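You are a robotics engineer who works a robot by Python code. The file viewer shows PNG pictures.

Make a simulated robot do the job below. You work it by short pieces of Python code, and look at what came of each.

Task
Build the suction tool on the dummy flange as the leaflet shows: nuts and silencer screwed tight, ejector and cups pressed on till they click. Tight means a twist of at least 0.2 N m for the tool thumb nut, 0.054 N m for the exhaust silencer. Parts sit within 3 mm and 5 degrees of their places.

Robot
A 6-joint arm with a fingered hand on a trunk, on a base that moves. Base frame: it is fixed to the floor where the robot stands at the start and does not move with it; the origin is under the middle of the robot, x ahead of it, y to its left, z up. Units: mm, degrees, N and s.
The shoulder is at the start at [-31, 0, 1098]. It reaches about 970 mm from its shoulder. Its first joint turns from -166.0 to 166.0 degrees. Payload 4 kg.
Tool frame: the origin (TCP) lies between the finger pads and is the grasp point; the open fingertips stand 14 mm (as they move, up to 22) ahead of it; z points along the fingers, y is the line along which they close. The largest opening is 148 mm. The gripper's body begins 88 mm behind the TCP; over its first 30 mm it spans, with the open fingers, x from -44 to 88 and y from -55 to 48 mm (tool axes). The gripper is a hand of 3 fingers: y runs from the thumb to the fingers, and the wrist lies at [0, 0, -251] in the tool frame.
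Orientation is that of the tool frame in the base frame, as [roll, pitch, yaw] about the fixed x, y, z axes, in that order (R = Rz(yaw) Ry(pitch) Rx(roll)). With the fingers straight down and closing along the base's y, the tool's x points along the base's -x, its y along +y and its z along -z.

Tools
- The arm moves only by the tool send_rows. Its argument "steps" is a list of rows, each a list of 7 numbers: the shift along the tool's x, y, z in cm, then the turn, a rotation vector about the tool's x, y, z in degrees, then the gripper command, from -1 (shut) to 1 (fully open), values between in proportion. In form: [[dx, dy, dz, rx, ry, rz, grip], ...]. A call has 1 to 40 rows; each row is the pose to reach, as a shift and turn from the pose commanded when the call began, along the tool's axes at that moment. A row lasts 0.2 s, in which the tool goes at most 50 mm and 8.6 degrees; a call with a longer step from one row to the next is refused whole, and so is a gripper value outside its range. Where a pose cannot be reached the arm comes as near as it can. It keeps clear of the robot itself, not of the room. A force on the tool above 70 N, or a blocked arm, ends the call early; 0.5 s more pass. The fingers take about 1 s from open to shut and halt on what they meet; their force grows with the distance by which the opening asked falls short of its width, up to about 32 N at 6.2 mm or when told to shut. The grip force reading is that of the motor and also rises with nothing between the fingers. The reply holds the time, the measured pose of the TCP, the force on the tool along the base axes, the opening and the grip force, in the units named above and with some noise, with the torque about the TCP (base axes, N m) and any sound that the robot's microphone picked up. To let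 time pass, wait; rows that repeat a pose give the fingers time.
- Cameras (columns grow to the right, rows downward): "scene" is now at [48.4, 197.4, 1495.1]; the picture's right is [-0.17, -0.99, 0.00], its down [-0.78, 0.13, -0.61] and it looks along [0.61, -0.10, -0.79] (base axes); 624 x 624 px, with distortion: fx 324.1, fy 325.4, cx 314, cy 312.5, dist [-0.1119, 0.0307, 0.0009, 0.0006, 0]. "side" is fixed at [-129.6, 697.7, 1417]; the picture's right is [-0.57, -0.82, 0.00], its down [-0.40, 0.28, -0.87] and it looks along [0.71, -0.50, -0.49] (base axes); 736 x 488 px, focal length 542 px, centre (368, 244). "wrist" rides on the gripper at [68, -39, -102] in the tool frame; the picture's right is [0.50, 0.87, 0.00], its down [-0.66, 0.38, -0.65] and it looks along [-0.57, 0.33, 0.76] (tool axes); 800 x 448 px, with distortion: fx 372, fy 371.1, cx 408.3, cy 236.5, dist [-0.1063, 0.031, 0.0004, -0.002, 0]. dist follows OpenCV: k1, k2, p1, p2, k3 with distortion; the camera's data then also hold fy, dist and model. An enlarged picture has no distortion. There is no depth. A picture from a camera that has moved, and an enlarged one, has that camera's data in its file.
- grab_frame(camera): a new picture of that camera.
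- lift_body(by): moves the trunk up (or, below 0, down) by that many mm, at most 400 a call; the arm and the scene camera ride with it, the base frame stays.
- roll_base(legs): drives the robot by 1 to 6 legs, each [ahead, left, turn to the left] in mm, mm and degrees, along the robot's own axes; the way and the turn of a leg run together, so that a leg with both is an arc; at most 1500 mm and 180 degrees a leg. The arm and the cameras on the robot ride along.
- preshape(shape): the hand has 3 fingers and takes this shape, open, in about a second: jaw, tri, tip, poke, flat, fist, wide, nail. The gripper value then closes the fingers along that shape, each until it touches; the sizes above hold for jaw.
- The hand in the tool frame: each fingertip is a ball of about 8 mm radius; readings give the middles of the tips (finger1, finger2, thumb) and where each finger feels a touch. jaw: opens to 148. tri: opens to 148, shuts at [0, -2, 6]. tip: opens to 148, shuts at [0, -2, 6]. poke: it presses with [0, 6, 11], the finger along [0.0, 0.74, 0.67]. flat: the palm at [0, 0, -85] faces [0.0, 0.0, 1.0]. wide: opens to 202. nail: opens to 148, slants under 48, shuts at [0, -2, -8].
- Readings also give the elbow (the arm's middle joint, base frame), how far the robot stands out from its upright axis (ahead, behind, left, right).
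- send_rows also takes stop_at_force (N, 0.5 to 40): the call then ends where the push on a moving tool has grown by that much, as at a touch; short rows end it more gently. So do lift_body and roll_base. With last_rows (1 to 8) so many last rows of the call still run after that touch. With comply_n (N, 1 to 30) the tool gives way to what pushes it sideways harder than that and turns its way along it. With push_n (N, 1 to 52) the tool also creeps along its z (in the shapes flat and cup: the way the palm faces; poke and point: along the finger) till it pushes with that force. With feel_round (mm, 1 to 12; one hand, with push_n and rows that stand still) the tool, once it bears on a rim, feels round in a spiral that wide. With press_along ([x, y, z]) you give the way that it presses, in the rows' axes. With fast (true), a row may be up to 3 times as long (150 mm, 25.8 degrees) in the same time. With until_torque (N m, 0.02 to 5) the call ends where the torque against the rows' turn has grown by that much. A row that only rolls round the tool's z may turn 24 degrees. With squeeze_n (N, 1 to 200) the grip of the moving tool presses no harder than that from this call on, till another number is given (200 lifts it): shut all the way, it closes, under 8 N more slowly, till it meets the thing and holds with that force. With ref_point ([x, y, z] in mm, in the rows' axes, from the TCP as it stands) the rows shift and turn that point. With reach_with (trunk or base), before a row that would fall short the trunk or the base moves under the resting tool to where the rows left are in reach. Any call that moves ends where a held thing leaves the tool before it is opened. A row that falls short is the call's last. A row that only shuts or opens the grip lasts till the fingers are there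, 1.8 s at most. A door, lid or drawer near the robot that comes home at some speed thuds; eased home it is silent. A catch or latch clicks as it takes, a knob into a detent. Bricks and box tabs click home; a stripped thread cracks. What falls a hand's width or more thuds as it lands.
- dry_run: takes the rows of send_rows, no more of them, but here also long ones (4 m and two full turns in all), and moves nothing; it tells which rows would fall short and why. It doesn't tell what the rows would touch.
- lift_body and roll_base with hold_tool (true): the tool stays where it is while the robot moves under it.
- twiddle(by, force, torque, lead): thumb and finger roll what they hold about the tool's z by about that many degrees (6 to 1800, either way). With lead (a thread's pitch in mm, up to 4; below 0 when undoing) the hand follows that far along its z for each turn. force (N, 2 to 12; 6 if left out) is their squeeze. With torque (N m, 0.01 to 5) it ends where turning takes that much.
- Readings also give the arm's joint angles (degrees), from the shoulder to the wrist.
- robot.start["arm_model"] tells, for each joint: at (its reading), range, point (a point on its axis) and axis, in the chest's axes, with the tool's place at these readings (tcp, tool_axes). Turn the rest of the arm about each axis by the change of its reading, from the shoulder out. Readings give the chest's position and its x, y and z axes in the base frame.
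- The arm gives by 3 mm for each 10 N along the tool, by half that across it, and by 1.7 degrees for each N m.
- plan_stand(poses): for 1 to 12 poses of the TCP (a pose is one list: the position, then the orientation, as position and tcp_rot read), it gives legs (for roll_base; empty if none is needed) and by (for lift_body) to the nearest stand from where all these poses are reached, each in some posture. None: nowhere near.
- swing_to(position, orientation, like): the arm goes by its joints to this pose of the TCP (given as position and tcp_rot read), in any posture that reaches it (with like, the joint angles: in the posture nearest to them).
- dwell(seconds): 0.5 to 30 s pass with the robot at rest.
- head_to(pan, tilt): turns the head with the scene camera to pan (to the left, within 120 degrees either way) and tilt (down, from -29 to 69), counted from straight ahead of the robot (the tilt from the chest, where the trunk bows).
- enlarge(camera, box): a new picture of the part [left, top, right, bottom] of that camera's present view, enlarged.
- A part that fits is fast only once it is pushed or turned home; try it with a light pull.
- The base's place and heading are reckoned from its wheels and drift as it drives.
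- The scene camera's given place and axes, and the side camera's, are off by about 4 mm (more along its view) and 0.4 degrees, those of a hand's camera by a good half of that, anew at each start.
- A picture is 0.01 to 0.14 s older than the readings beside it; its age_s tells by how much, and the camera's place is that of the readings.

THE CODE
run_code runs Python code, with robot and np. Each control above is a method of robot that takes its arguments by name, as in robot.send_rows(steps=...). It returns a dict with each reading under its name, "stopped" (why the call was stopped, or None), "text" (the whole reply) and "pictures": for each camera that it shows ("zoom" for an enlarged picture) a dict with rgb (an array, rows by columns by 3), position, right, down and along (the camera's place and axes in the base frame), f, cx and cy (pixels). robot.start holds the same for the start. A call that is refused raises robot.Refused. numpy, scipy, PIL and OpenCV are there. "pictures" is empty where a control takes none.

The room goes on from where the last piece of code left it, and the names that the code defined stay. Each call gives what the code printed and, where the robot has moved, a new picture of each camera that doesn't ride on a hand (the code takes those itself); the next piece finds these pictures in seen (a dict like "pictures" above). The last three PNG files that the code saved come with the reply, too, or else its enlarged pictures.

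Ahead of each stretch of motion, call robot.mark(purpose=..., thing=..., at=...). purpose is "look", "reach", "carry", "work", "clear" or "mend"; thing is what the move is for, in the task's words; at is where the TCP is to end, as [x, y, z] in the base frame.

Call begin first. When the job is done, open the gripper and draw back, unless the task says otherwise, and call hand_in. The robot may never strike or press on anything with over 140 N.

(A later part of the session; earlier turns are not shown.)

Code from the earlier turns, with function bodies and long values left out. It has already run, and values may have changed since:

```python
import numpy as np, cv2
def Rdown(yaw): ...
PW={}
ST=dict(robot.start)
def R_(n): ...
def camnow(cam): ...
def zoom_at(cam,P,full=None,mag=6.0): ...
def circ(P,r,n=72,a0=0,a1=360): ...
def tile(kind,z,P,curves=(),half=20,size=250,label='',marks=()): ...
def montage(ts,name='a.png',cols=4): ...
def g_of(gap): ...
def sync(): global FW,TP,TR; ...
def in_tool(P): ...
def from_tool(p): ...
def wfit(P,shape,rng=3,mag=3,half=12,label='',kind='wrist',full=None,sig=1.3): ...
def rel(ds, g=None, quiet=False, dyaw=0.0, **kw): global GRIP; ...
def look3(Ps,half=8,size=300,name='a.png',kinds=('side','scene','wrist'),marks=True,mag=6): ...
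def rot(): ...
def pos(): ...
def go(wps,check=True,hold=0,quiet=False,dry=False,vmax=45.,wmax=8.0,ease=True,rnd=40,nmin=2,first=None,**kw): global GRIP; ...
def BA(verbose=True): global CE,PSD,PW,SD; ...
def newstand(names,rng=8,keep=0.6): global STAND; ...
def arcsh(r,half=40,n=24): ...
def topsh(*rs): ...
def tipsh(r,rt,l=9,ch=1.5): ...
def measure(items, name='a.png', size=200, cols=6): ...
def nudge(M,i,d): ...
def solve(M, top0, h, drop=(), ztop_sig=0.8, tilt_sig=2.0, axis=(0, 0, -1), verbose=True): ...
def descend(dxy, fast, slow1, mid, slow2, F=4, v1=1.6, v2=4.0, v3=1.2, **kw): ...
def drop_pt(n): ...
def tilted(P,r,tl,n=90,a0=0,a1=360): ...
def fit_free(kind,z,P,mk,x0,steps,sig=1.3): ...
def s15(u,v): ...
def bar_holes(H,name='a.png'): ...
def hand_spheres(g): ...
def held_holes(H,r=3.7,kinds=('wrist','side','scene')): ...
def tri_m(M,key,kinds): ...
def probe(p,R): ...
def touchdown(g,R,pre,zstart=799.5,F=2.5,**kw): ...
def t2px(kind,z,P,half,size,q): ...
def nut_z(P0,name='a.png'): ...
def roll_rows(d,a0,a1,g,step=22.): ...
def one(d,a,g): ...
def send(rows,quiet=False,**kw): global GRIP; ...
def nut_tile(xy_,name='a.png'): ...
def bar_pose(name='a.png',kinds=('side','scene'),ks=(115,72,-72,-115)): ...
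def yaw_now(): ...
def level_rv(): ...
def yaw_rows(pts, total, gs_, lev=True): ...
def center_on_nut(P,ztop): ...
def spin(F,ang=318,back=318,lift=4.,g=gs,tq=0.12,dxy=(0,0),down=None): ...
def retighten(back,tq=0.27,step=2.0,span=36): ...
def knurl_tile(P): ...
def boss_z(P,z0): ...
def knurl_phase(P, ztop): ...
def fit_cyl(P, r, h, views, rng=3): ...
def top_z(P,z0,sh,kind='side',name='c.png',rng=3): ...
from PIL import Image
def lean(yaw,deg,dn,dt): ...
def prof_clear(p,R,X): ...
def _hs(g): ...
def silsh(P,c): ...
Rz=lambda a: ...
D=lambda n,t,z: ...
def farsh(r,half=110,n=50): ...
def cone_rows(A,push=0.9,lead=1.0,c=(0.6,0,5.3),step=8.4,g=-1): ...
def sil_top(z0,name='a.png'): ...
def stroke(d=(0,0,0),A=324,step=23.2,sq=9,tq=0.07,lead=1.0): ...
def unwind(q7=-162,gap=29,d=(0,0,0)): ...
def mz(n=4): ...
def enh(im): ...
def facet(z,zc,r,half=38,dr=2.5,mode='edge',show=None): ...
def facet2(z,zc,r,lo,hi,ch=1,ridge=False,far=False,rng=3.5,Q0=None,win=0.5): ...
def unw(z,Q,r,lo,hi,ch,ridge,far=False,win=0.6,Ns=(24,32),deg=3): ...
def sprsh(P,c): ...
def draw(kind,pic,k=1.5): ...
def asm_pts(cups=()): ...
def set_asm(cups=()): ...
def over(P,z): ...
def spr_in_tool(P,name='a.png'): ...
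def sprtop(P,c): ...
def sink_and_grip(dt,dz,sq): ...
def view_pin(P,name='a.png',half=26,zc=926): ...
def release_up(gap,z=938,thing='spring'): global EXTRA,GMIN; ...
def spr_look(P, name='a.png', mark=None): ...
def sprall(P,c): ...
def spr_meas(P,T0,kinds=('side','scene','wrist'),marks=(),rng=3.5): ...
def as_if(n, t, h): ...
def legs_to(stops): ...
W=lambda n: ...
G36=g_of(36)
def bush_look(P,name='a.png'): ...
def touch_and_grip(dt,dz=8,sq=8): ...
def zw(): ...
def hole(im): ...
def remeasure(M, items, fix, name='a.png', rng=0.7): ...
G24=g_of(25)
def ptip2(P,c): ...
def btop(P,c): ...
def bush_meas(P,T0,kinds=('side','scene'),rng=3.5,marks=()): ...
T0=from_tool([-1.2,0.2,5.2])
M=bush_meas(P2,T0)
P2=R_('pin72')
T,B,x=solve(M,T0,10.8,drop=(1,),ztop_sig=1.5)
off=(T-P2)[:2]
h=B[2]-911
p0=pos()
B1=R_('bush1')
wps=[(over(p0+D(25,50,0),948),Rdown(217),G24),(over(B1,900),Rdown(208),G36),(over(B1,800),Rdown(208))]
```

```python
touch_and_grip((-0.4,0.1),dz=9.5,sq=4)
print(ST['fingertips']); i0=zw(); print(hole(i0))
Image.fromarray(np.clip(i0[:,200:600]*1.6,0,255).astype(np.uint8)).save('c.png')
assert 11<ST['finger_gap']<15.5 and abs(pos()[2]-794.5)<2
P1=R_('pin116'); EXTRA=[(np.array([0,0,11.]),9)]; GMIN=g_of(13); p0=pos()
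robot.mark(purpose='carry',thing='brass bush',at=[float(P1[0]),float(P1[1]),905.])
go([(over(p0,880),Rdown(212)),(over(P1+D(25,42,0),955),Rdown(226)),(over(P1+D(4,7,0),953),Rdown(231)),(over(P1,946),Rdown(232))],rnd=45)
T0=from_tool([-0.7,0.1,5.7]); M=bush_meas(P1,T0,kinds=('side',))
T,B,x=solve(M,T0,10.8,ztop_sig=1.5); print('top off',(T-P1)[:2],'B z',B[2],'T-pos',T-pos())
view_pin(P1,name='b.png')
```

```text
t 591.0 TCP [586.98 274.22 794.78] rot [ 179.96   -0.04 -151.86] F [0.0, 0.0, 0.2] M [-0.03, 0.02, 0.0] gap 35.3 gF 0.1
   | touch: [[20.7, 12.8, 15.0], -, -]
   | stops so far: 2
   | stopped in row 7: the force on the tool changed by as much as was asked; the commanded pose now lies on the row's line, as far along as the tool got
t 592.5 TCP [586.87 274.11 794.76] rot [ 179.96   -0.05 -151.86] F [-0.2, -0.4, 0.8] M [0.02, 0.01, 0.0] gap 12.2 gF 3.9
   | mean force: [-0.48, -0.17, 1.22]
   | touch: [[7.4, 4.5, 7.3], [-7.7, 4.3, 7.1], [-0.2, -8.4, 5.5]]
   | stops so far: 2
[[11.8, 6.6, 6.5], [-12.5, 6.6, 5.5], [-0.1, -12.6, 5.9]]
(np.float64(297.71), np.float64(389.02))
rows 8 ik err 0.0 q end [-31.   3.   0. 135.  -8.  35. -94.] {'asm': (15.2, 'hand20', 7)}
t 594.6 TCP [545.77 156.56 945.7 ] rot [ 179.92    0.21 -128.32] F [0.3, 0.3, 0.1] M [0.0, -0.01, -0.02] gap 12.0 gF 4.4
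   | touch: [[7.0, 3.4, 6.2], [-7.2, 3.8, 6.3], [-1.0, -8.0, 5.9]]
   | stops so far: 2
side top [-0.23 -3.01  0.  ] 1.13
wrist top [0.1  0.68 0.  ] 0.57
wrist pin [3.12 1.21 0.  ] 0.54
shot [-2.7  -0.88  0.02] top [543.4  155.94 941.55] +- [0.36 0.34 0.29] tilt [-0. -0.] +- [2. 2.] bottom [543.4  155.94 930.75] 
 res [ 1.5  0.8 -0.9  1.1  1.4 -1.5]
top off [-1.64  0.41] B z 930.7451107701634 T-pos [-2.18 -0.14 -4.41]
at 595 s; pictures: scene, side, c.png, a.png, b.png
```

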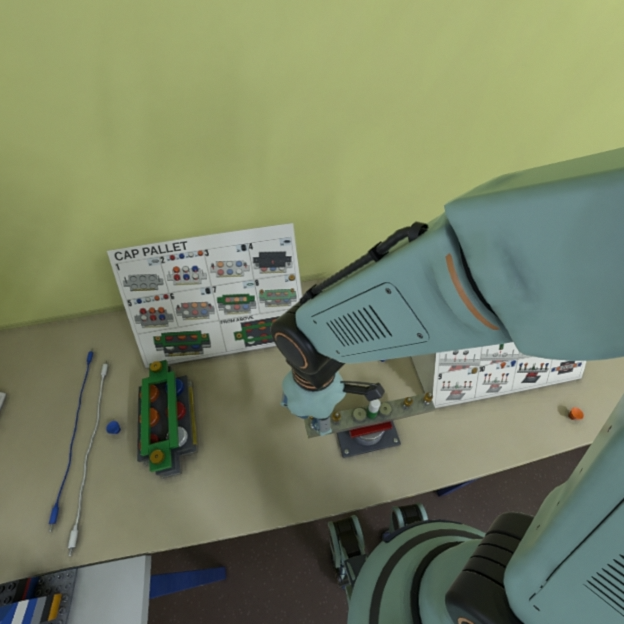

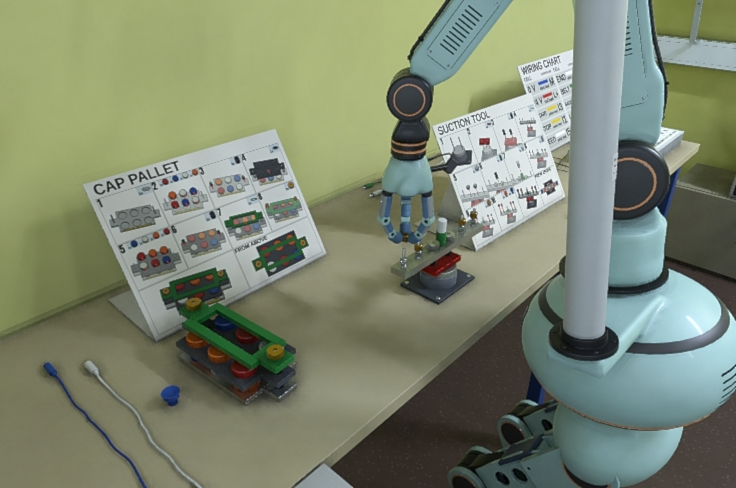

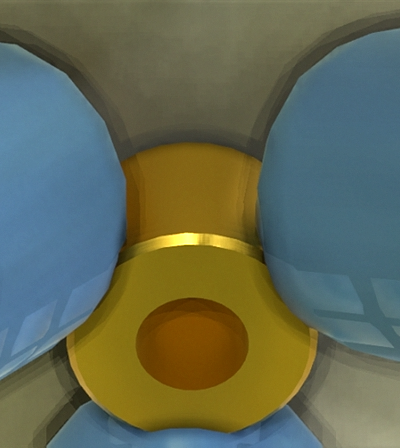

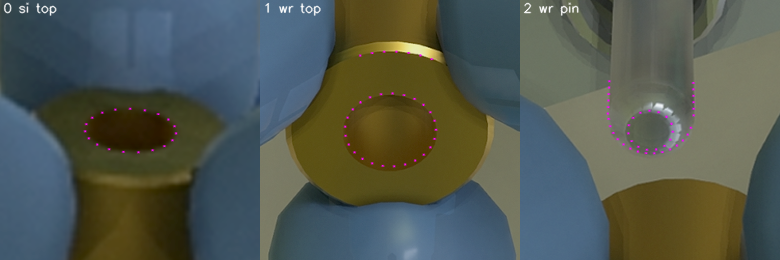

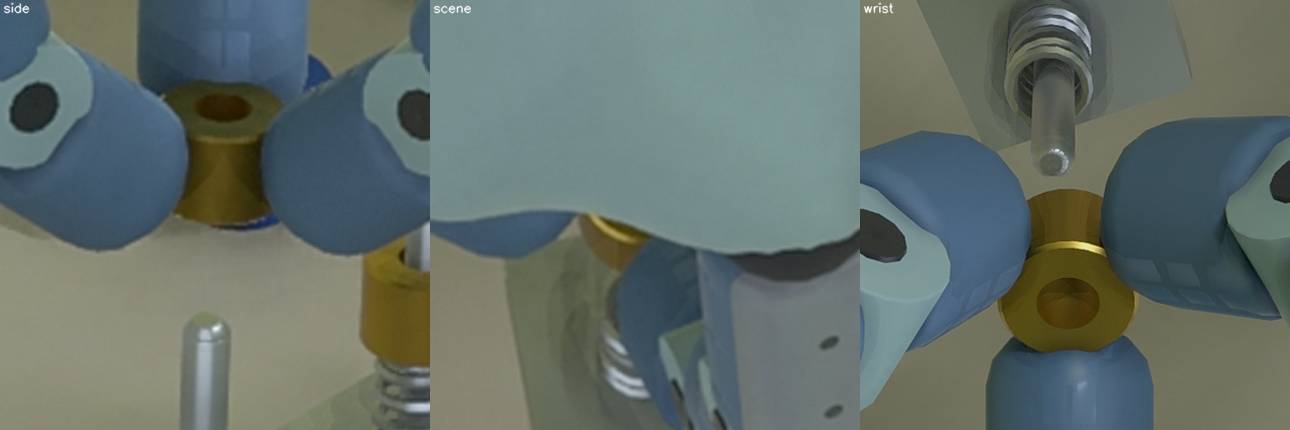

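```python
PW['pin116']=PW['pin116']+np.array([0.3,0.35,0]); P1=R_('pin116'); M[2]['P']=over(P1,911); nudge(M,1,(0,2)); nudge(M,2,(-1,0))
T,B,x=solve(M,T0,10.8,ztop_sig=1.5); off=(T-P1)[:2]; print('top off',off,'B z',B[2])
h=B[2]-911
descend(-off,h-3.5,h+5.5,h+17,h+21,F=2.6,v1=1.8,v2=4,v3=2.0)
view_pin(P1,zc=898,half=30)
```

```text
shot [-2.63 -0.61 -0.11] top [543.41 156.12 941.66] +- [0.22 0.2  0.2 ] tilt [ 0. -0.] +- [2. 2.] bottom [543.41 156.12 930.86] 
 res [ 0.5  0.4 -0.4  0.5  0.7 -0.6]
top off [-1.93  0.25] B z 930.8623967960652
t 598.1 TCP [548.   154.75 906.43] rot [ 179.94    0.16 -128.44] F [-0.4, -0.3, 0.2] M [-0.02, -0.01, -0.02] gap 12.0 gF 3.7
   | touch: [[7.3, 2.6, 6.1], [-7.5, 4.2, 5.3], [0.3, -8.9, 5.4]]
   | stops so far: 2
   | stopped in row 14: the force on the tool changed by as much as was asked; the commanded pose now lies on the row's line, as far along as the tool got
went down 39.3 of 40.86239679606524
at 598 s; pictures: scene, side, a.png
```

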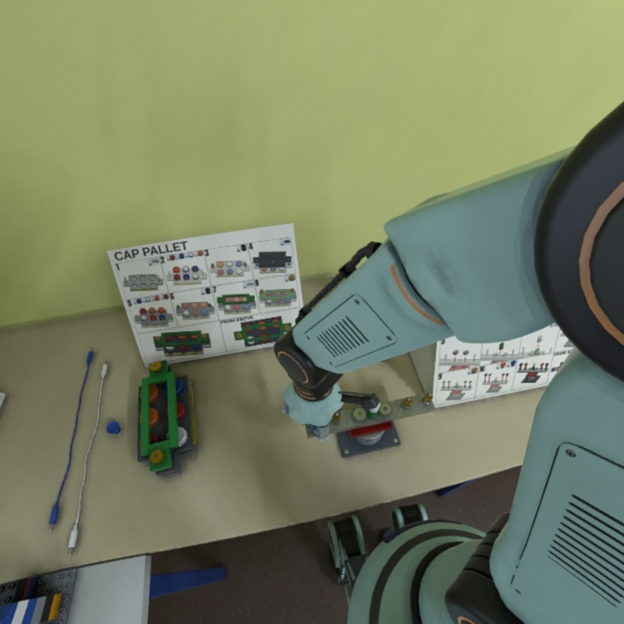

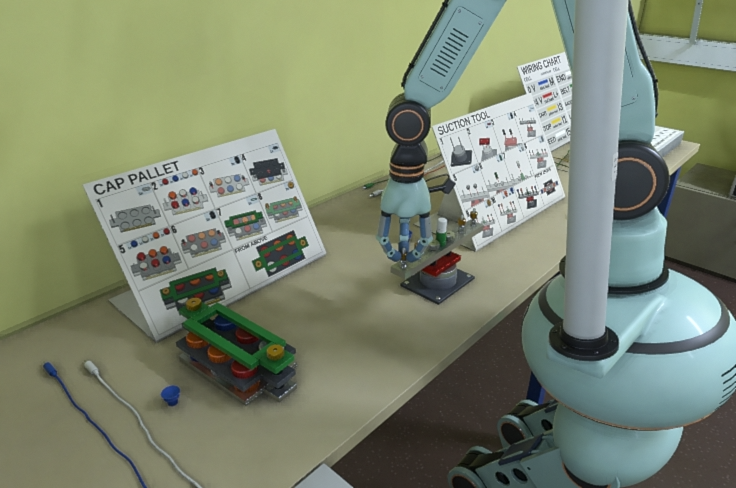

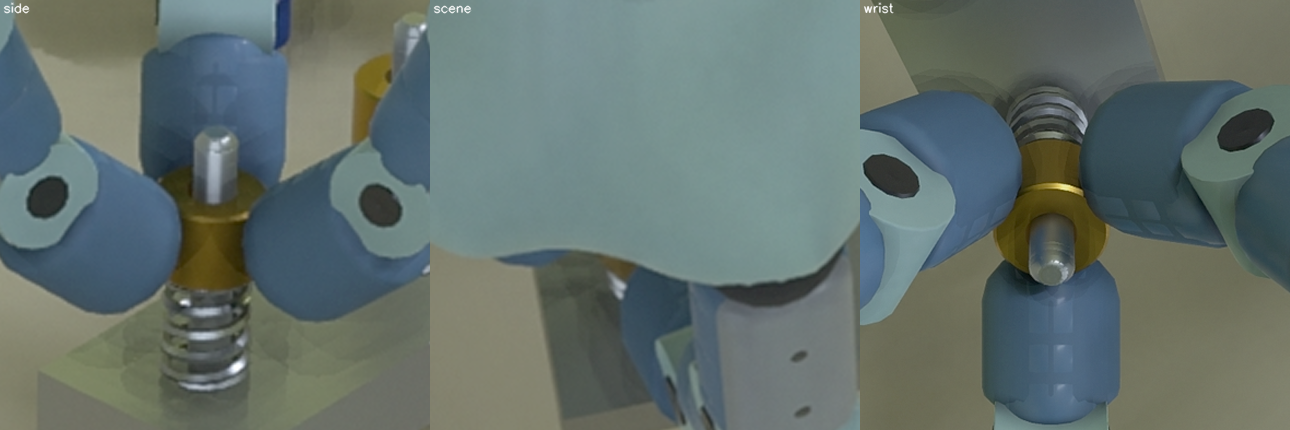

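```python
fl={k:camnow(k) for k in('side','scene')}
ts=[]
for n in('blue2','or1'):
    P=R_(n); z=zoom_at('side',P,fl['side'],6)
    cs=[circ(over(P,zz),r,60) for zz,r in((800.3,14),(792,11.5),(778.6,7.8))]
    ts.append(tile('side',z,P-[0,0,10],cs,half=20,size=520))
montage(ts,'a.png',cols=2)
z=robot.enlarge(camera='scene',box=[470,345,590,410])['pictures']['zoom']['rgb']; Image.fromarray((255*(z/255.)**.8).astype(np.uint8)).resize((z.shape[1]*2,z.shape[0]*2),Image.BICUBIC).save('b.png')
z=robot.enlarge(camera='side',box=[465,140,570,245])['pictures']['zoom']['rgb']; Image.fromarray((255*(z/255.)**.8).astype(np.uint8)).resize((z.shape[1]*2,z.shape[0]*2),Image.BICUBIC).save('c.png')
```

```text
at 598 s; pictures: a.png, b.png, c.png
```

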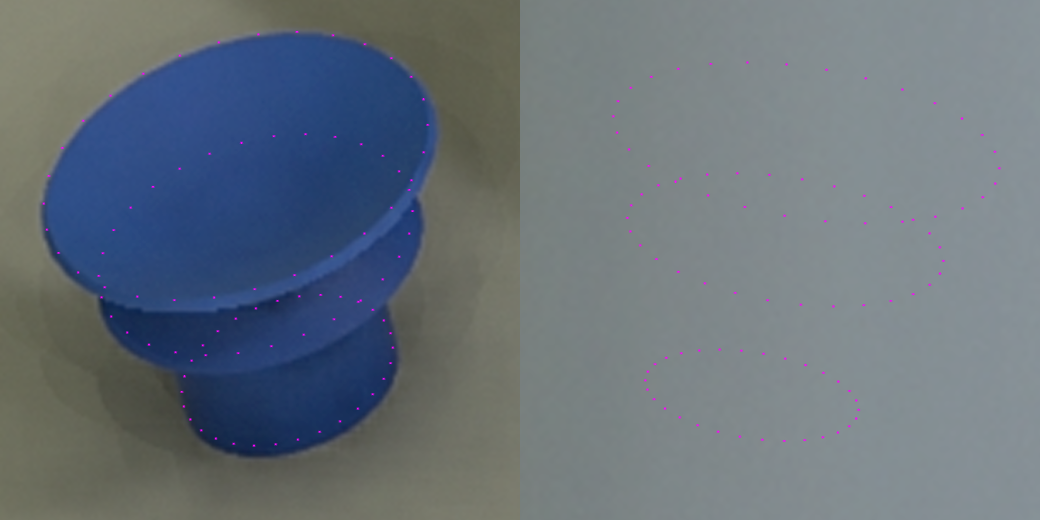

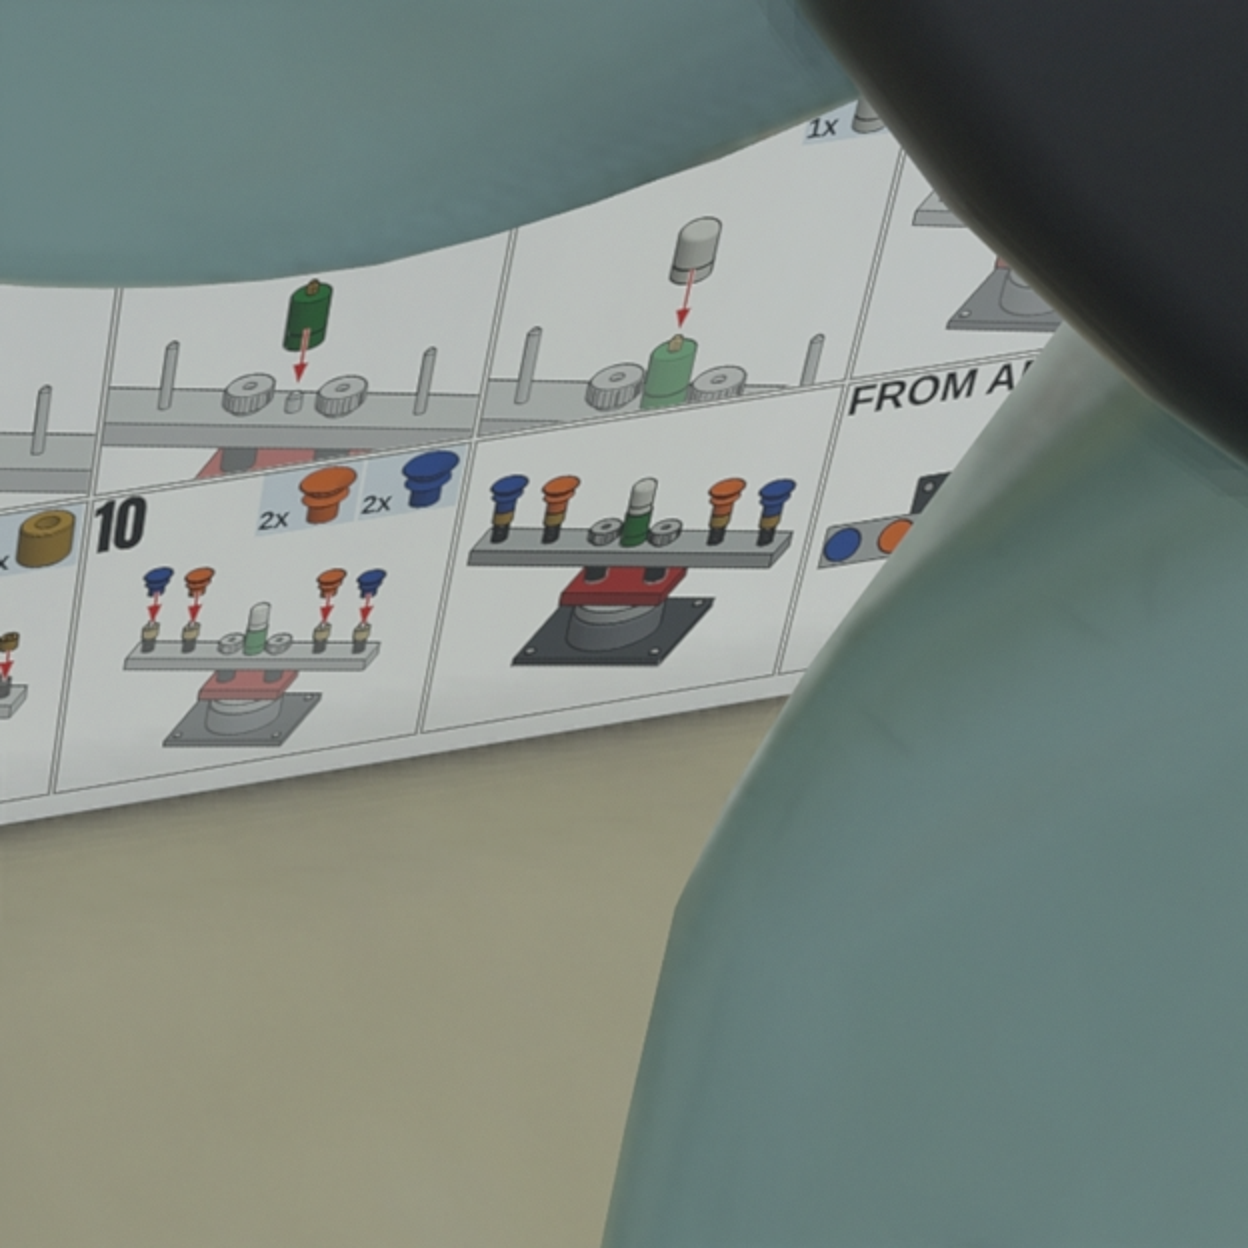

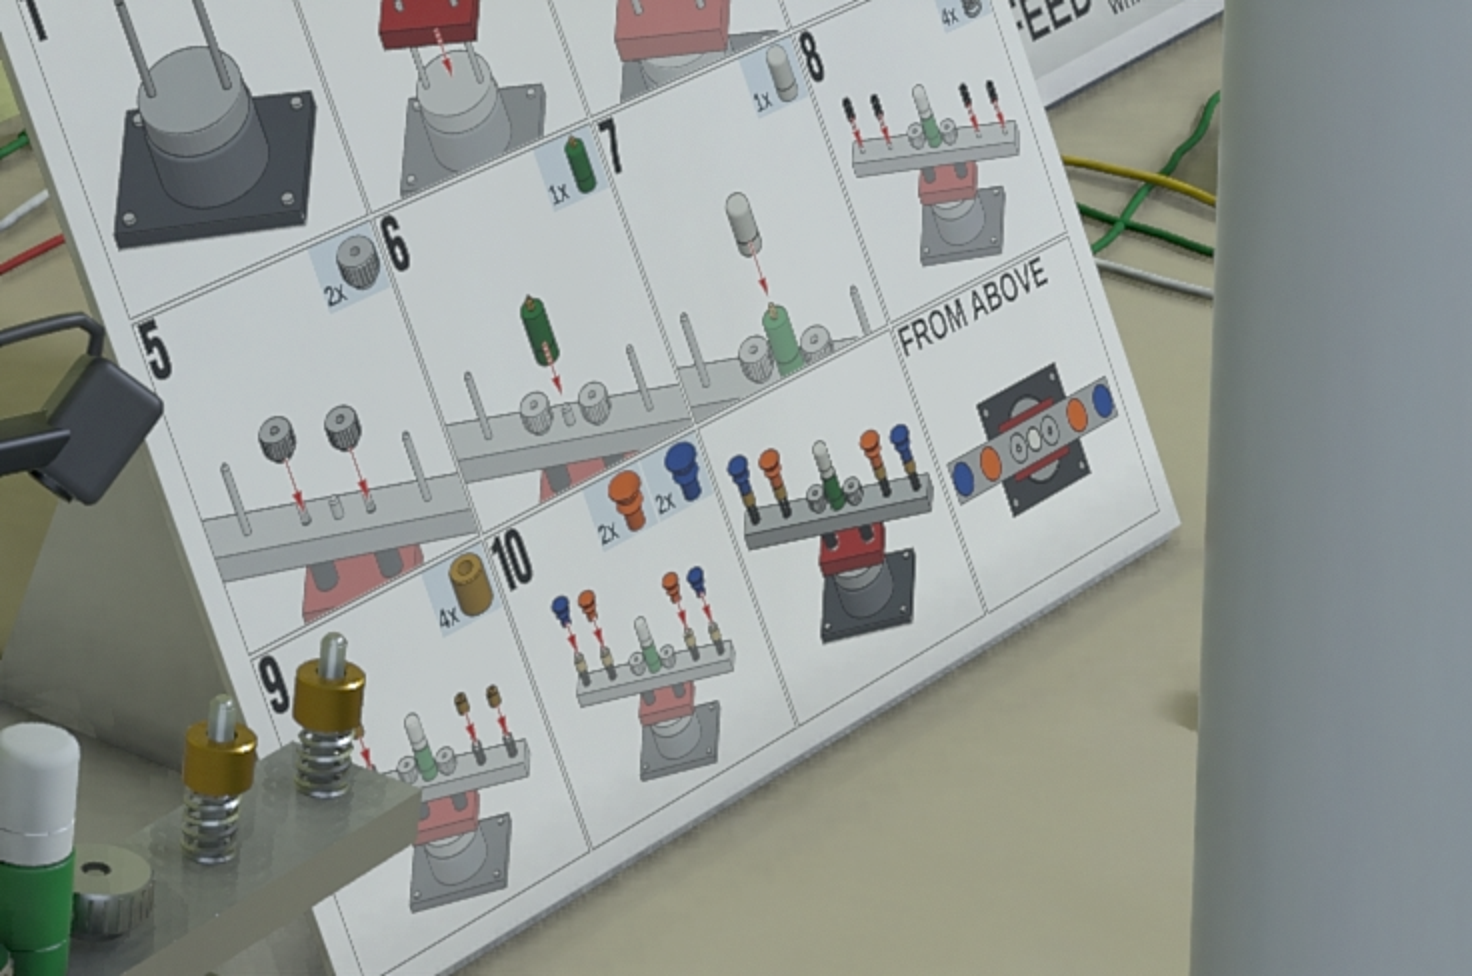

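```python
p0=pos(); EXTRA=[]; GMIN=-1; C2=R_('blue2'); G46=g_of(46)
robot.mark(purpose='clear',thing='brass bush',at=[float(p0[0]),float(p0[1]),940.])
go([(over(p0,936),None,G24)],first=G24,check=False,vmax=20,ease=False,quiet=True)
wps=[(over(p0+D(25,70,0),950),Rdown(236),G24),(over(C2+D(-8,-15,0),925),Rdown(250),G46),(over(C2,860),Rdown(252)),(over(C2,801),Rdown(252))]
go(wps,rnd=50,dry=True)
look3([C2-[0,0,10]],half=80,size=500,kinds=('side','scene'),marks=False)
z=zoom_at('side',R_('ejtip')-[0,0,20],camnow('side'),5); Image.fromarray((255*(z['rgb']/255.)**.75).astype(np.uint8)).resize((1104,732),Image.BICUBIC).save('b.png')
```

```text
rows 15 ik err 0.0 q end [-58.  74.   0.  32.  -8.  70. -91.] {'pallet': (19.5, 'hand2', 13), 'asm': (15.8, 'hand0', 0)}
every row is in reach
at 600 s; pictures: scene, side, a.png, b.png
```

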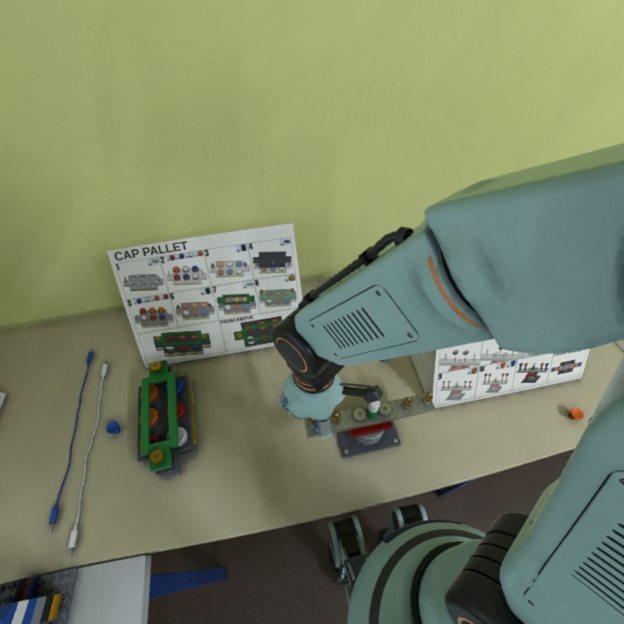

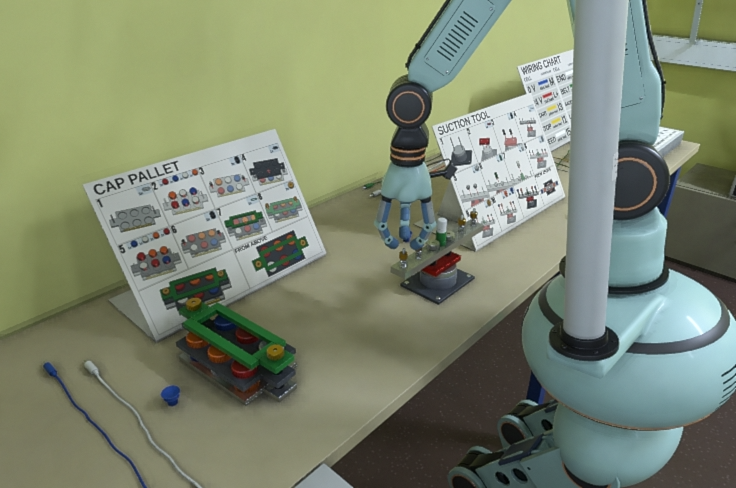

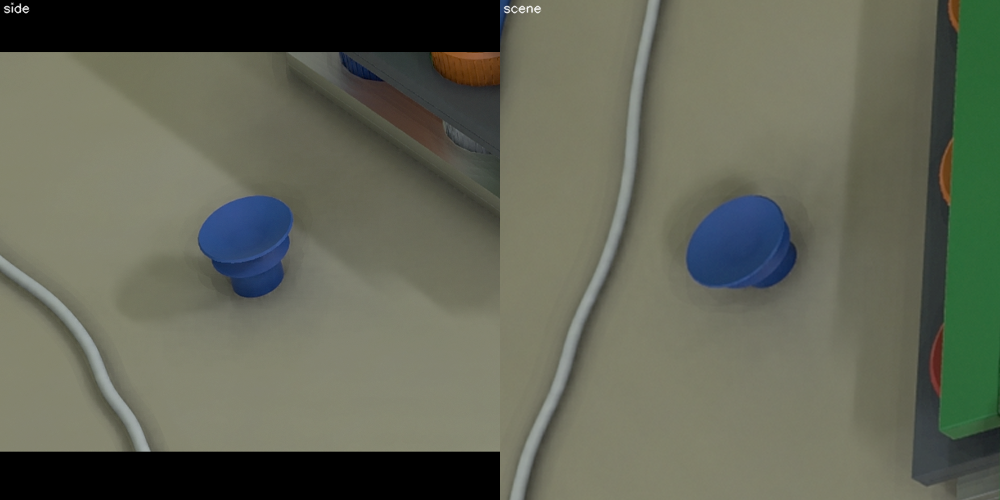

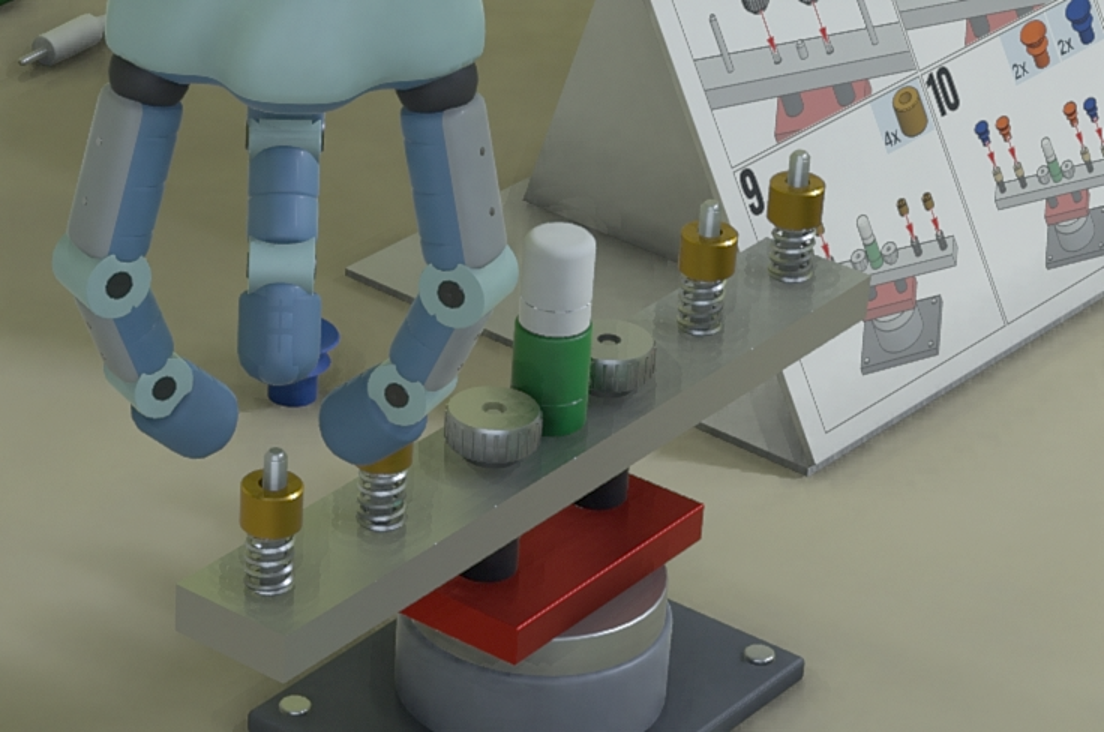

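```python
robot.mark(purpose='reach',thing='blue cup',at=[float(C2[0]),float(C2[1]),800.5])
wps[-1]=(over(C2,803),Rdown(252))
go(wps,rnd=50,vmax=42)
lip=topsh(14.1)
def cup_look(P,name='a.png'):
    f=wfit(P,lip,rng=4,mag=2.5,half=22); Image.fromarray(f['tile']).resize((400,400)).save(name)
    a=in_tool(f['P']); b=TR.T@(P-pos()); print('cup seen off',(f['P']-P)[:2],'sc',round(f['sc'],2),'in tool',a,'by reading',b); return a,b
a,b=cup_look(C2)
look3([C2-[0,0,8]],half=40,size=500,kinds=('side',),marks=False,name='b.png')
```

```text
rows 15 ik err 0.0 q end [-58.  74.   0.  32.  -8.  70. -91.] {'pallet': (19.7, 'hand2', 13), 'asm': (15.7, 'hand0', 0)}
t 603.1 TCP [554.09 605.26 801.2 ] rot [ 179.71    0.16 -107.77] F [0.0, 0.3, 0.1] M [0.01, 0.0, 0.01] gap 45.2 gF 0.0
   | stops so far: 2
cup seen off [1.92 1.58] sc 0.87 in tool [-2.3  -1.08  1.01] by reading [-0.65  0.3   0.86]
at 603 s; pictures: scene, side, a.png, b.png
```

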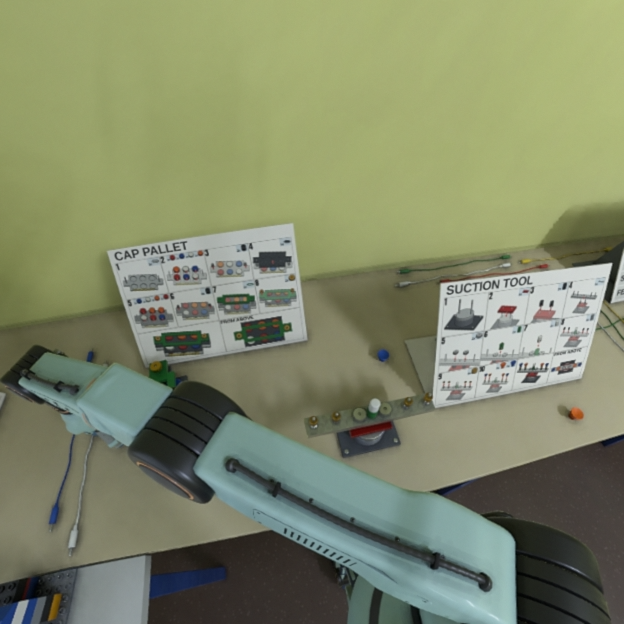

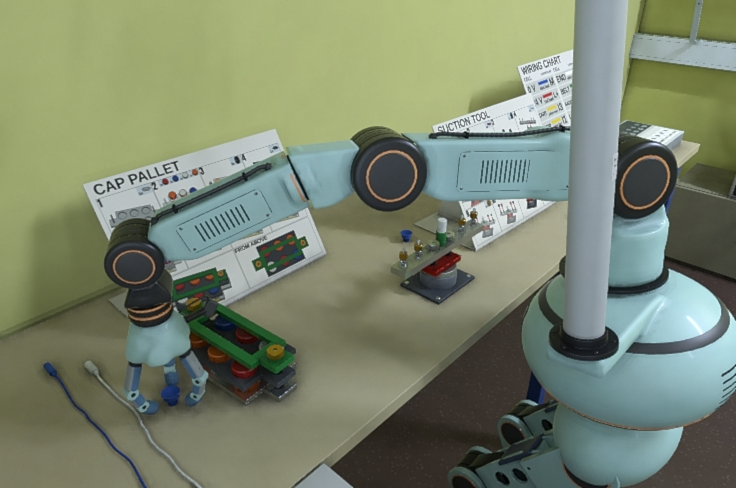

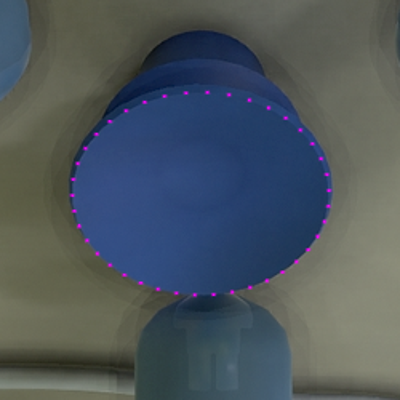

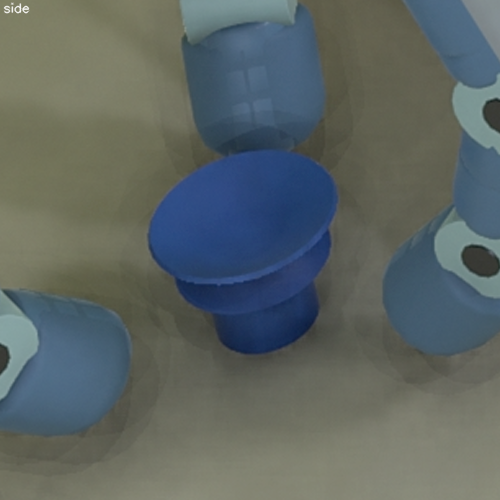

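```python
d=TR@np.array([-1.6,-0.9,0])+[0,0,-1.0]
rel([d*.6,d,d],g=[g_of(42),g_of(38),-1],squeeze_n=7)
print(ST['fingertips'])
a,b=cup_look(C2)
look3([C2-[0,0,8]],half=26,size=500,kinds=('side','wrist'),marks=False,name='b.png')
```

```text
t 605.0 TCP [555.44 607.16 800.61] rot [ 179.74    0.11 -107.79] F [-0.5, 0.4, 0.1] M [0.01, 0.02, -0.02] gap 23.3 gF 6.6
   | touch: [[10.9, 6.0, 4.0], [-11.0, 6.1, 4.5], [1.1, -12.2, 3.5]]
   | stops so far: 2
[[16.5, 9.4, 6.2], [-15.6, 9.4, 5.2], [-0.4, -19.0, 5.1]]
cup seen off [2.12 2.99] sc 0.86 in tool [-1.48 -0.13  0.42] by reading [1.77 0.97 1.27]
at 605 s; pictures: scene, side, a.png, b.png
```

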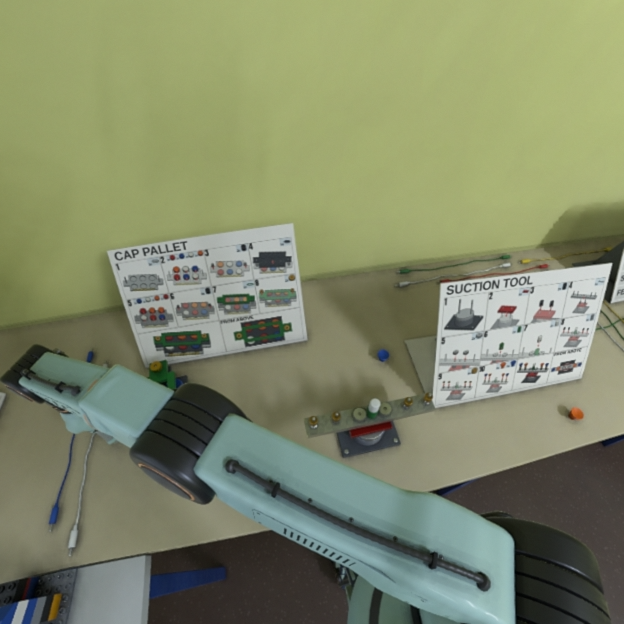

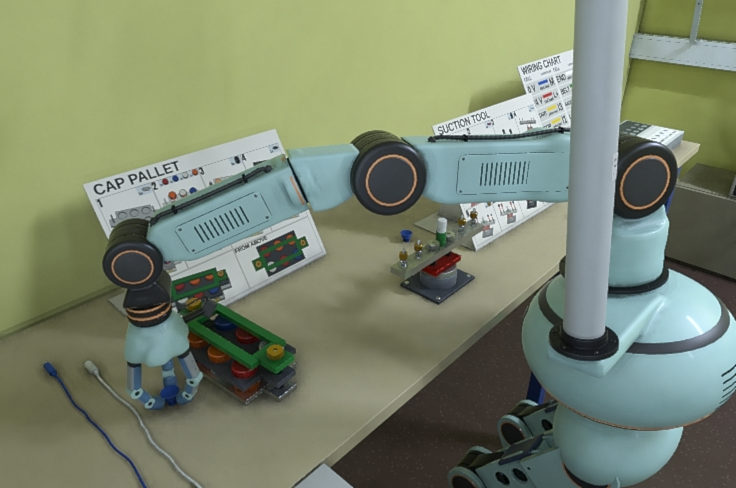

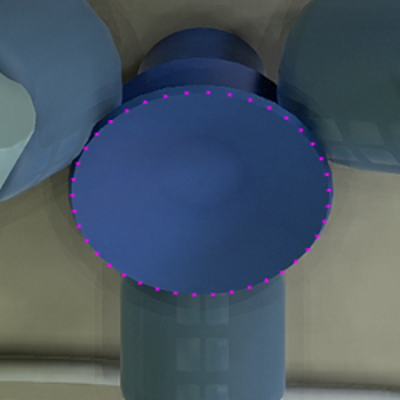

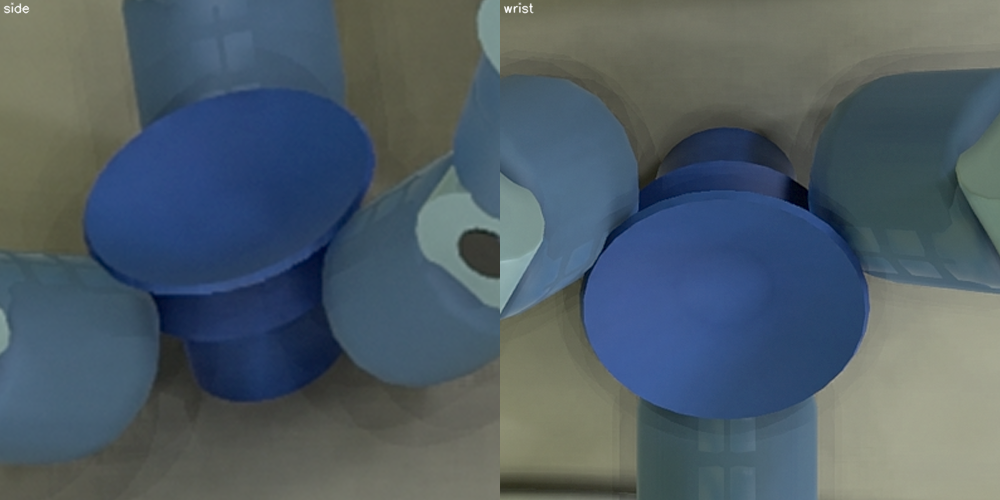

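```python
P1=R_('pin116'); EXTRA=[(np.array([0,0,14.]),9)]; GMIN=g_of(23); p0=pos()
robot.mark(purpose='carry',thing='blue cup',at=[float(P1[0]),float(P1[1]),923.])
go([(over(p0,870),Rdown(252)),(over(C2+D(-12,-25,0),935),Rdown(250)),(over(P1+D(15,50,0),963),Rdown(236)),(over(P1+D(3,8,0),961),Rdown(233)),(over(P1,955),Rdown(232))],rnd=50,vmax=42)
def cup_meas(P,T0,kinds=('side',),rng=3.5):
    B0=T0-[0,0,21.7]; it=[(k,'top',T0,lip,rng,18) for k in kinds]+[('wrist','top',T0,lip,3,18)]
    it+=[(k,'bot',B0,arcsh(8.1,45),2.5,12) for k in kinds]+[('wrist','bot',B0,arcsh(8.1,50),2.5,12),('wrist','pin',over(P,911),ptip2,3,9),('wrist','bush',over(P,900.8),arcsh(7.8,110,60),3,12)]
    M=measure(it,size=260,cols=4)
    for m in M: print(m['kind'],m['key'],(m['Q']-m['P']).round(2),round(m['sc'],2))
    return M
T0=from_tool([-1,0,0]); M=cup_meas(P1,T0)
view_pin(P1,name='b.png',half=32,zc=932)
```

```text
rows 16 ik err 0.0 q end [-31.   2.   0. 135.  -8.  36. -95.] {'pallet': (24.3, 'hand2', 0), 'asm': (21.1, 'hand20', 15)}
t 608.8 TCP [542.55 156.23 956.84] rot [-179.7    -0.05 -128.06] F [-0.1, 0.3, 0.8] M [-0.01, 0.02, 0.03] gap 23.2 gF 7.2
   | touch: [[11.4, 6.3, 3.3], [-11.3, 6.2, 3.7], [-0.6, -14.0, 3.6]]
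   | stops so far: 2
side top [ 1.82 -2.55  0.  ] 0.97
wrist top [0.79 0.92 0.  ] 0.69
side bot [ 1.51 -1.76  0.  ] 0.82
wrist bot [0.58 0.16 0.  ] 1.29
wrist pin [1.31 0.6  0.  ] 1.03
wrist bush [1.87 1.61 0.  ] 0.91
at 609 s; pictures: scene, side, a.png, b.png
```

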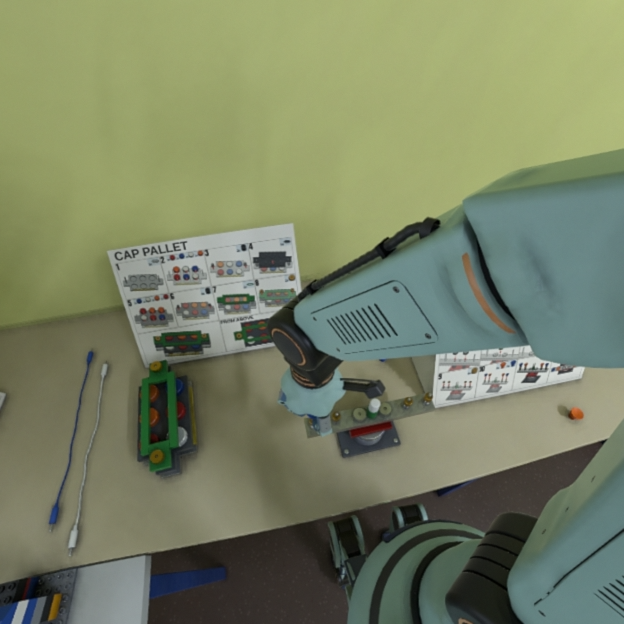

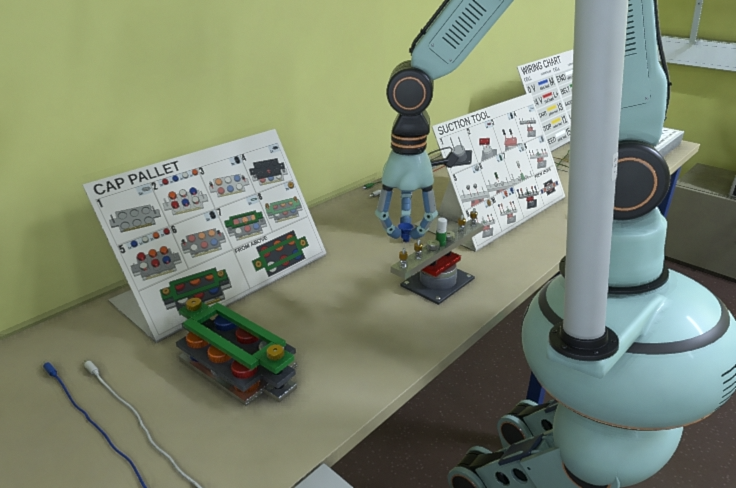

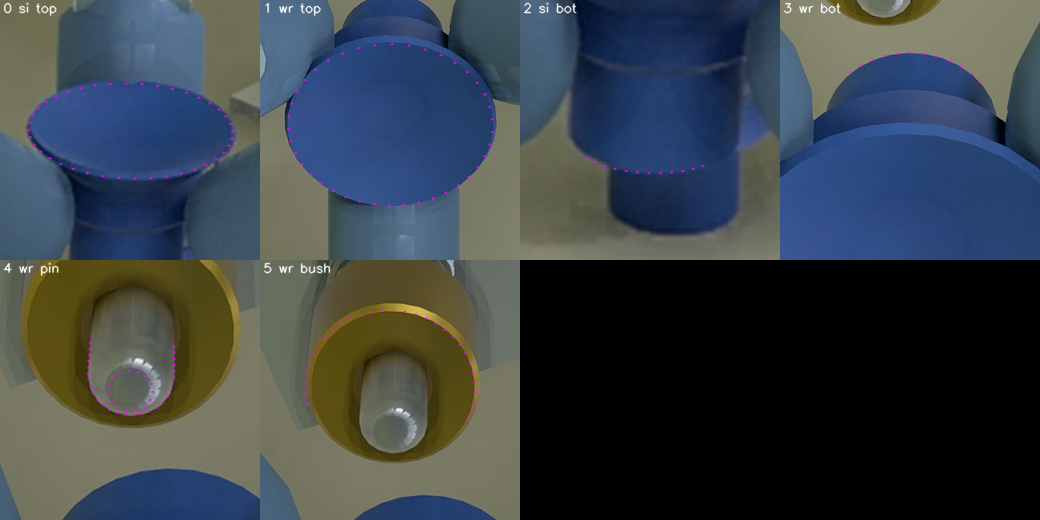

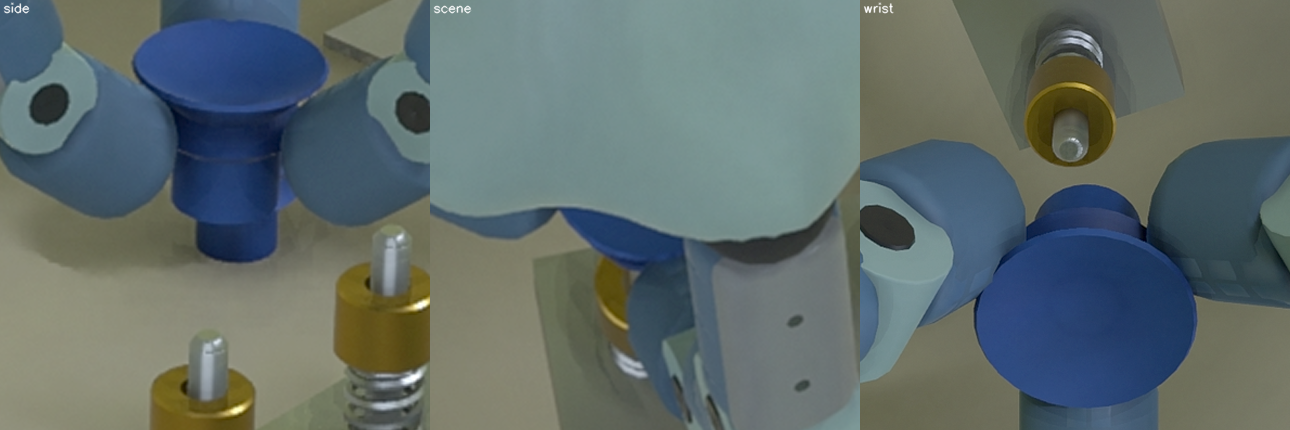

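```python
nudge(M,2,(5,0)); nudge(M,4,(1,0))
T,B,x=solve(M,T0,21.7,drop=(5,),ztop_sig=1.5); print('top off',(T-P1)[:2],'bottom off',(B-P1)[:2],'B z',B[2],'T-pos',T-pos())
```

```text
shot [-1.   -0.41 -0.1 ] top [542.73 156.28 958.24] +- [0.21 0.19 0.2 ] tilt [-0.37 -0.37] +- [0.74 0.96] bottom [542.59 156.14 936.54] 
 res [ 0.2  0.7 -0.3  0.   0.6 -0.5 -0.1  1.2  0.6 -0.5]
top off [-2.61  0.41] bottom off [-2.75  0.27] B z 936.5430490130373 T-pos [-0.5   0.02  0.77]
at 609 s; pictures: none, as the robot has not moved
```

```python
off=(0.7*B+0.3*T-P1)[:2]; h=B[2]-911
descend(-off,h-3.5,h+12.5,0,0,F=4,v1=1.4,squeeze_n=11)
def cup_z(P,z0,name='c.png',kind='side'):
    return top_z(P,z0,lip,kind=kind,name=name,rng=3)
cup_z(P1,pos()[2]+1)
view_pin(P1,zc=908,half=30)
```

```text
t 612.7 TCP [545.94 155.7  922.5 ] rot [-179.75   -0.11 -128.07] F [-0.2, 0.1, 0.5] M [0.03, -0.01, -0.02] gap 23.6 gF 10.6
   | touch: [[10.8, 5.8, 4.7], [-11.0, 6.1, 3.0], [0.4, -13.6, 3.7]]
   | heard: snap
   | stops so far: 2
   | stopped in row 17: the force on the tool changed by as much as was asked; the commanded pose now lies on the row's line, as far along as the tool got
went down 34.3 of 0
top z 924.74 lateral [0.23 0.28] sc 0.92
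at 613 s; pictures: scene, side, c.png, a.png
```

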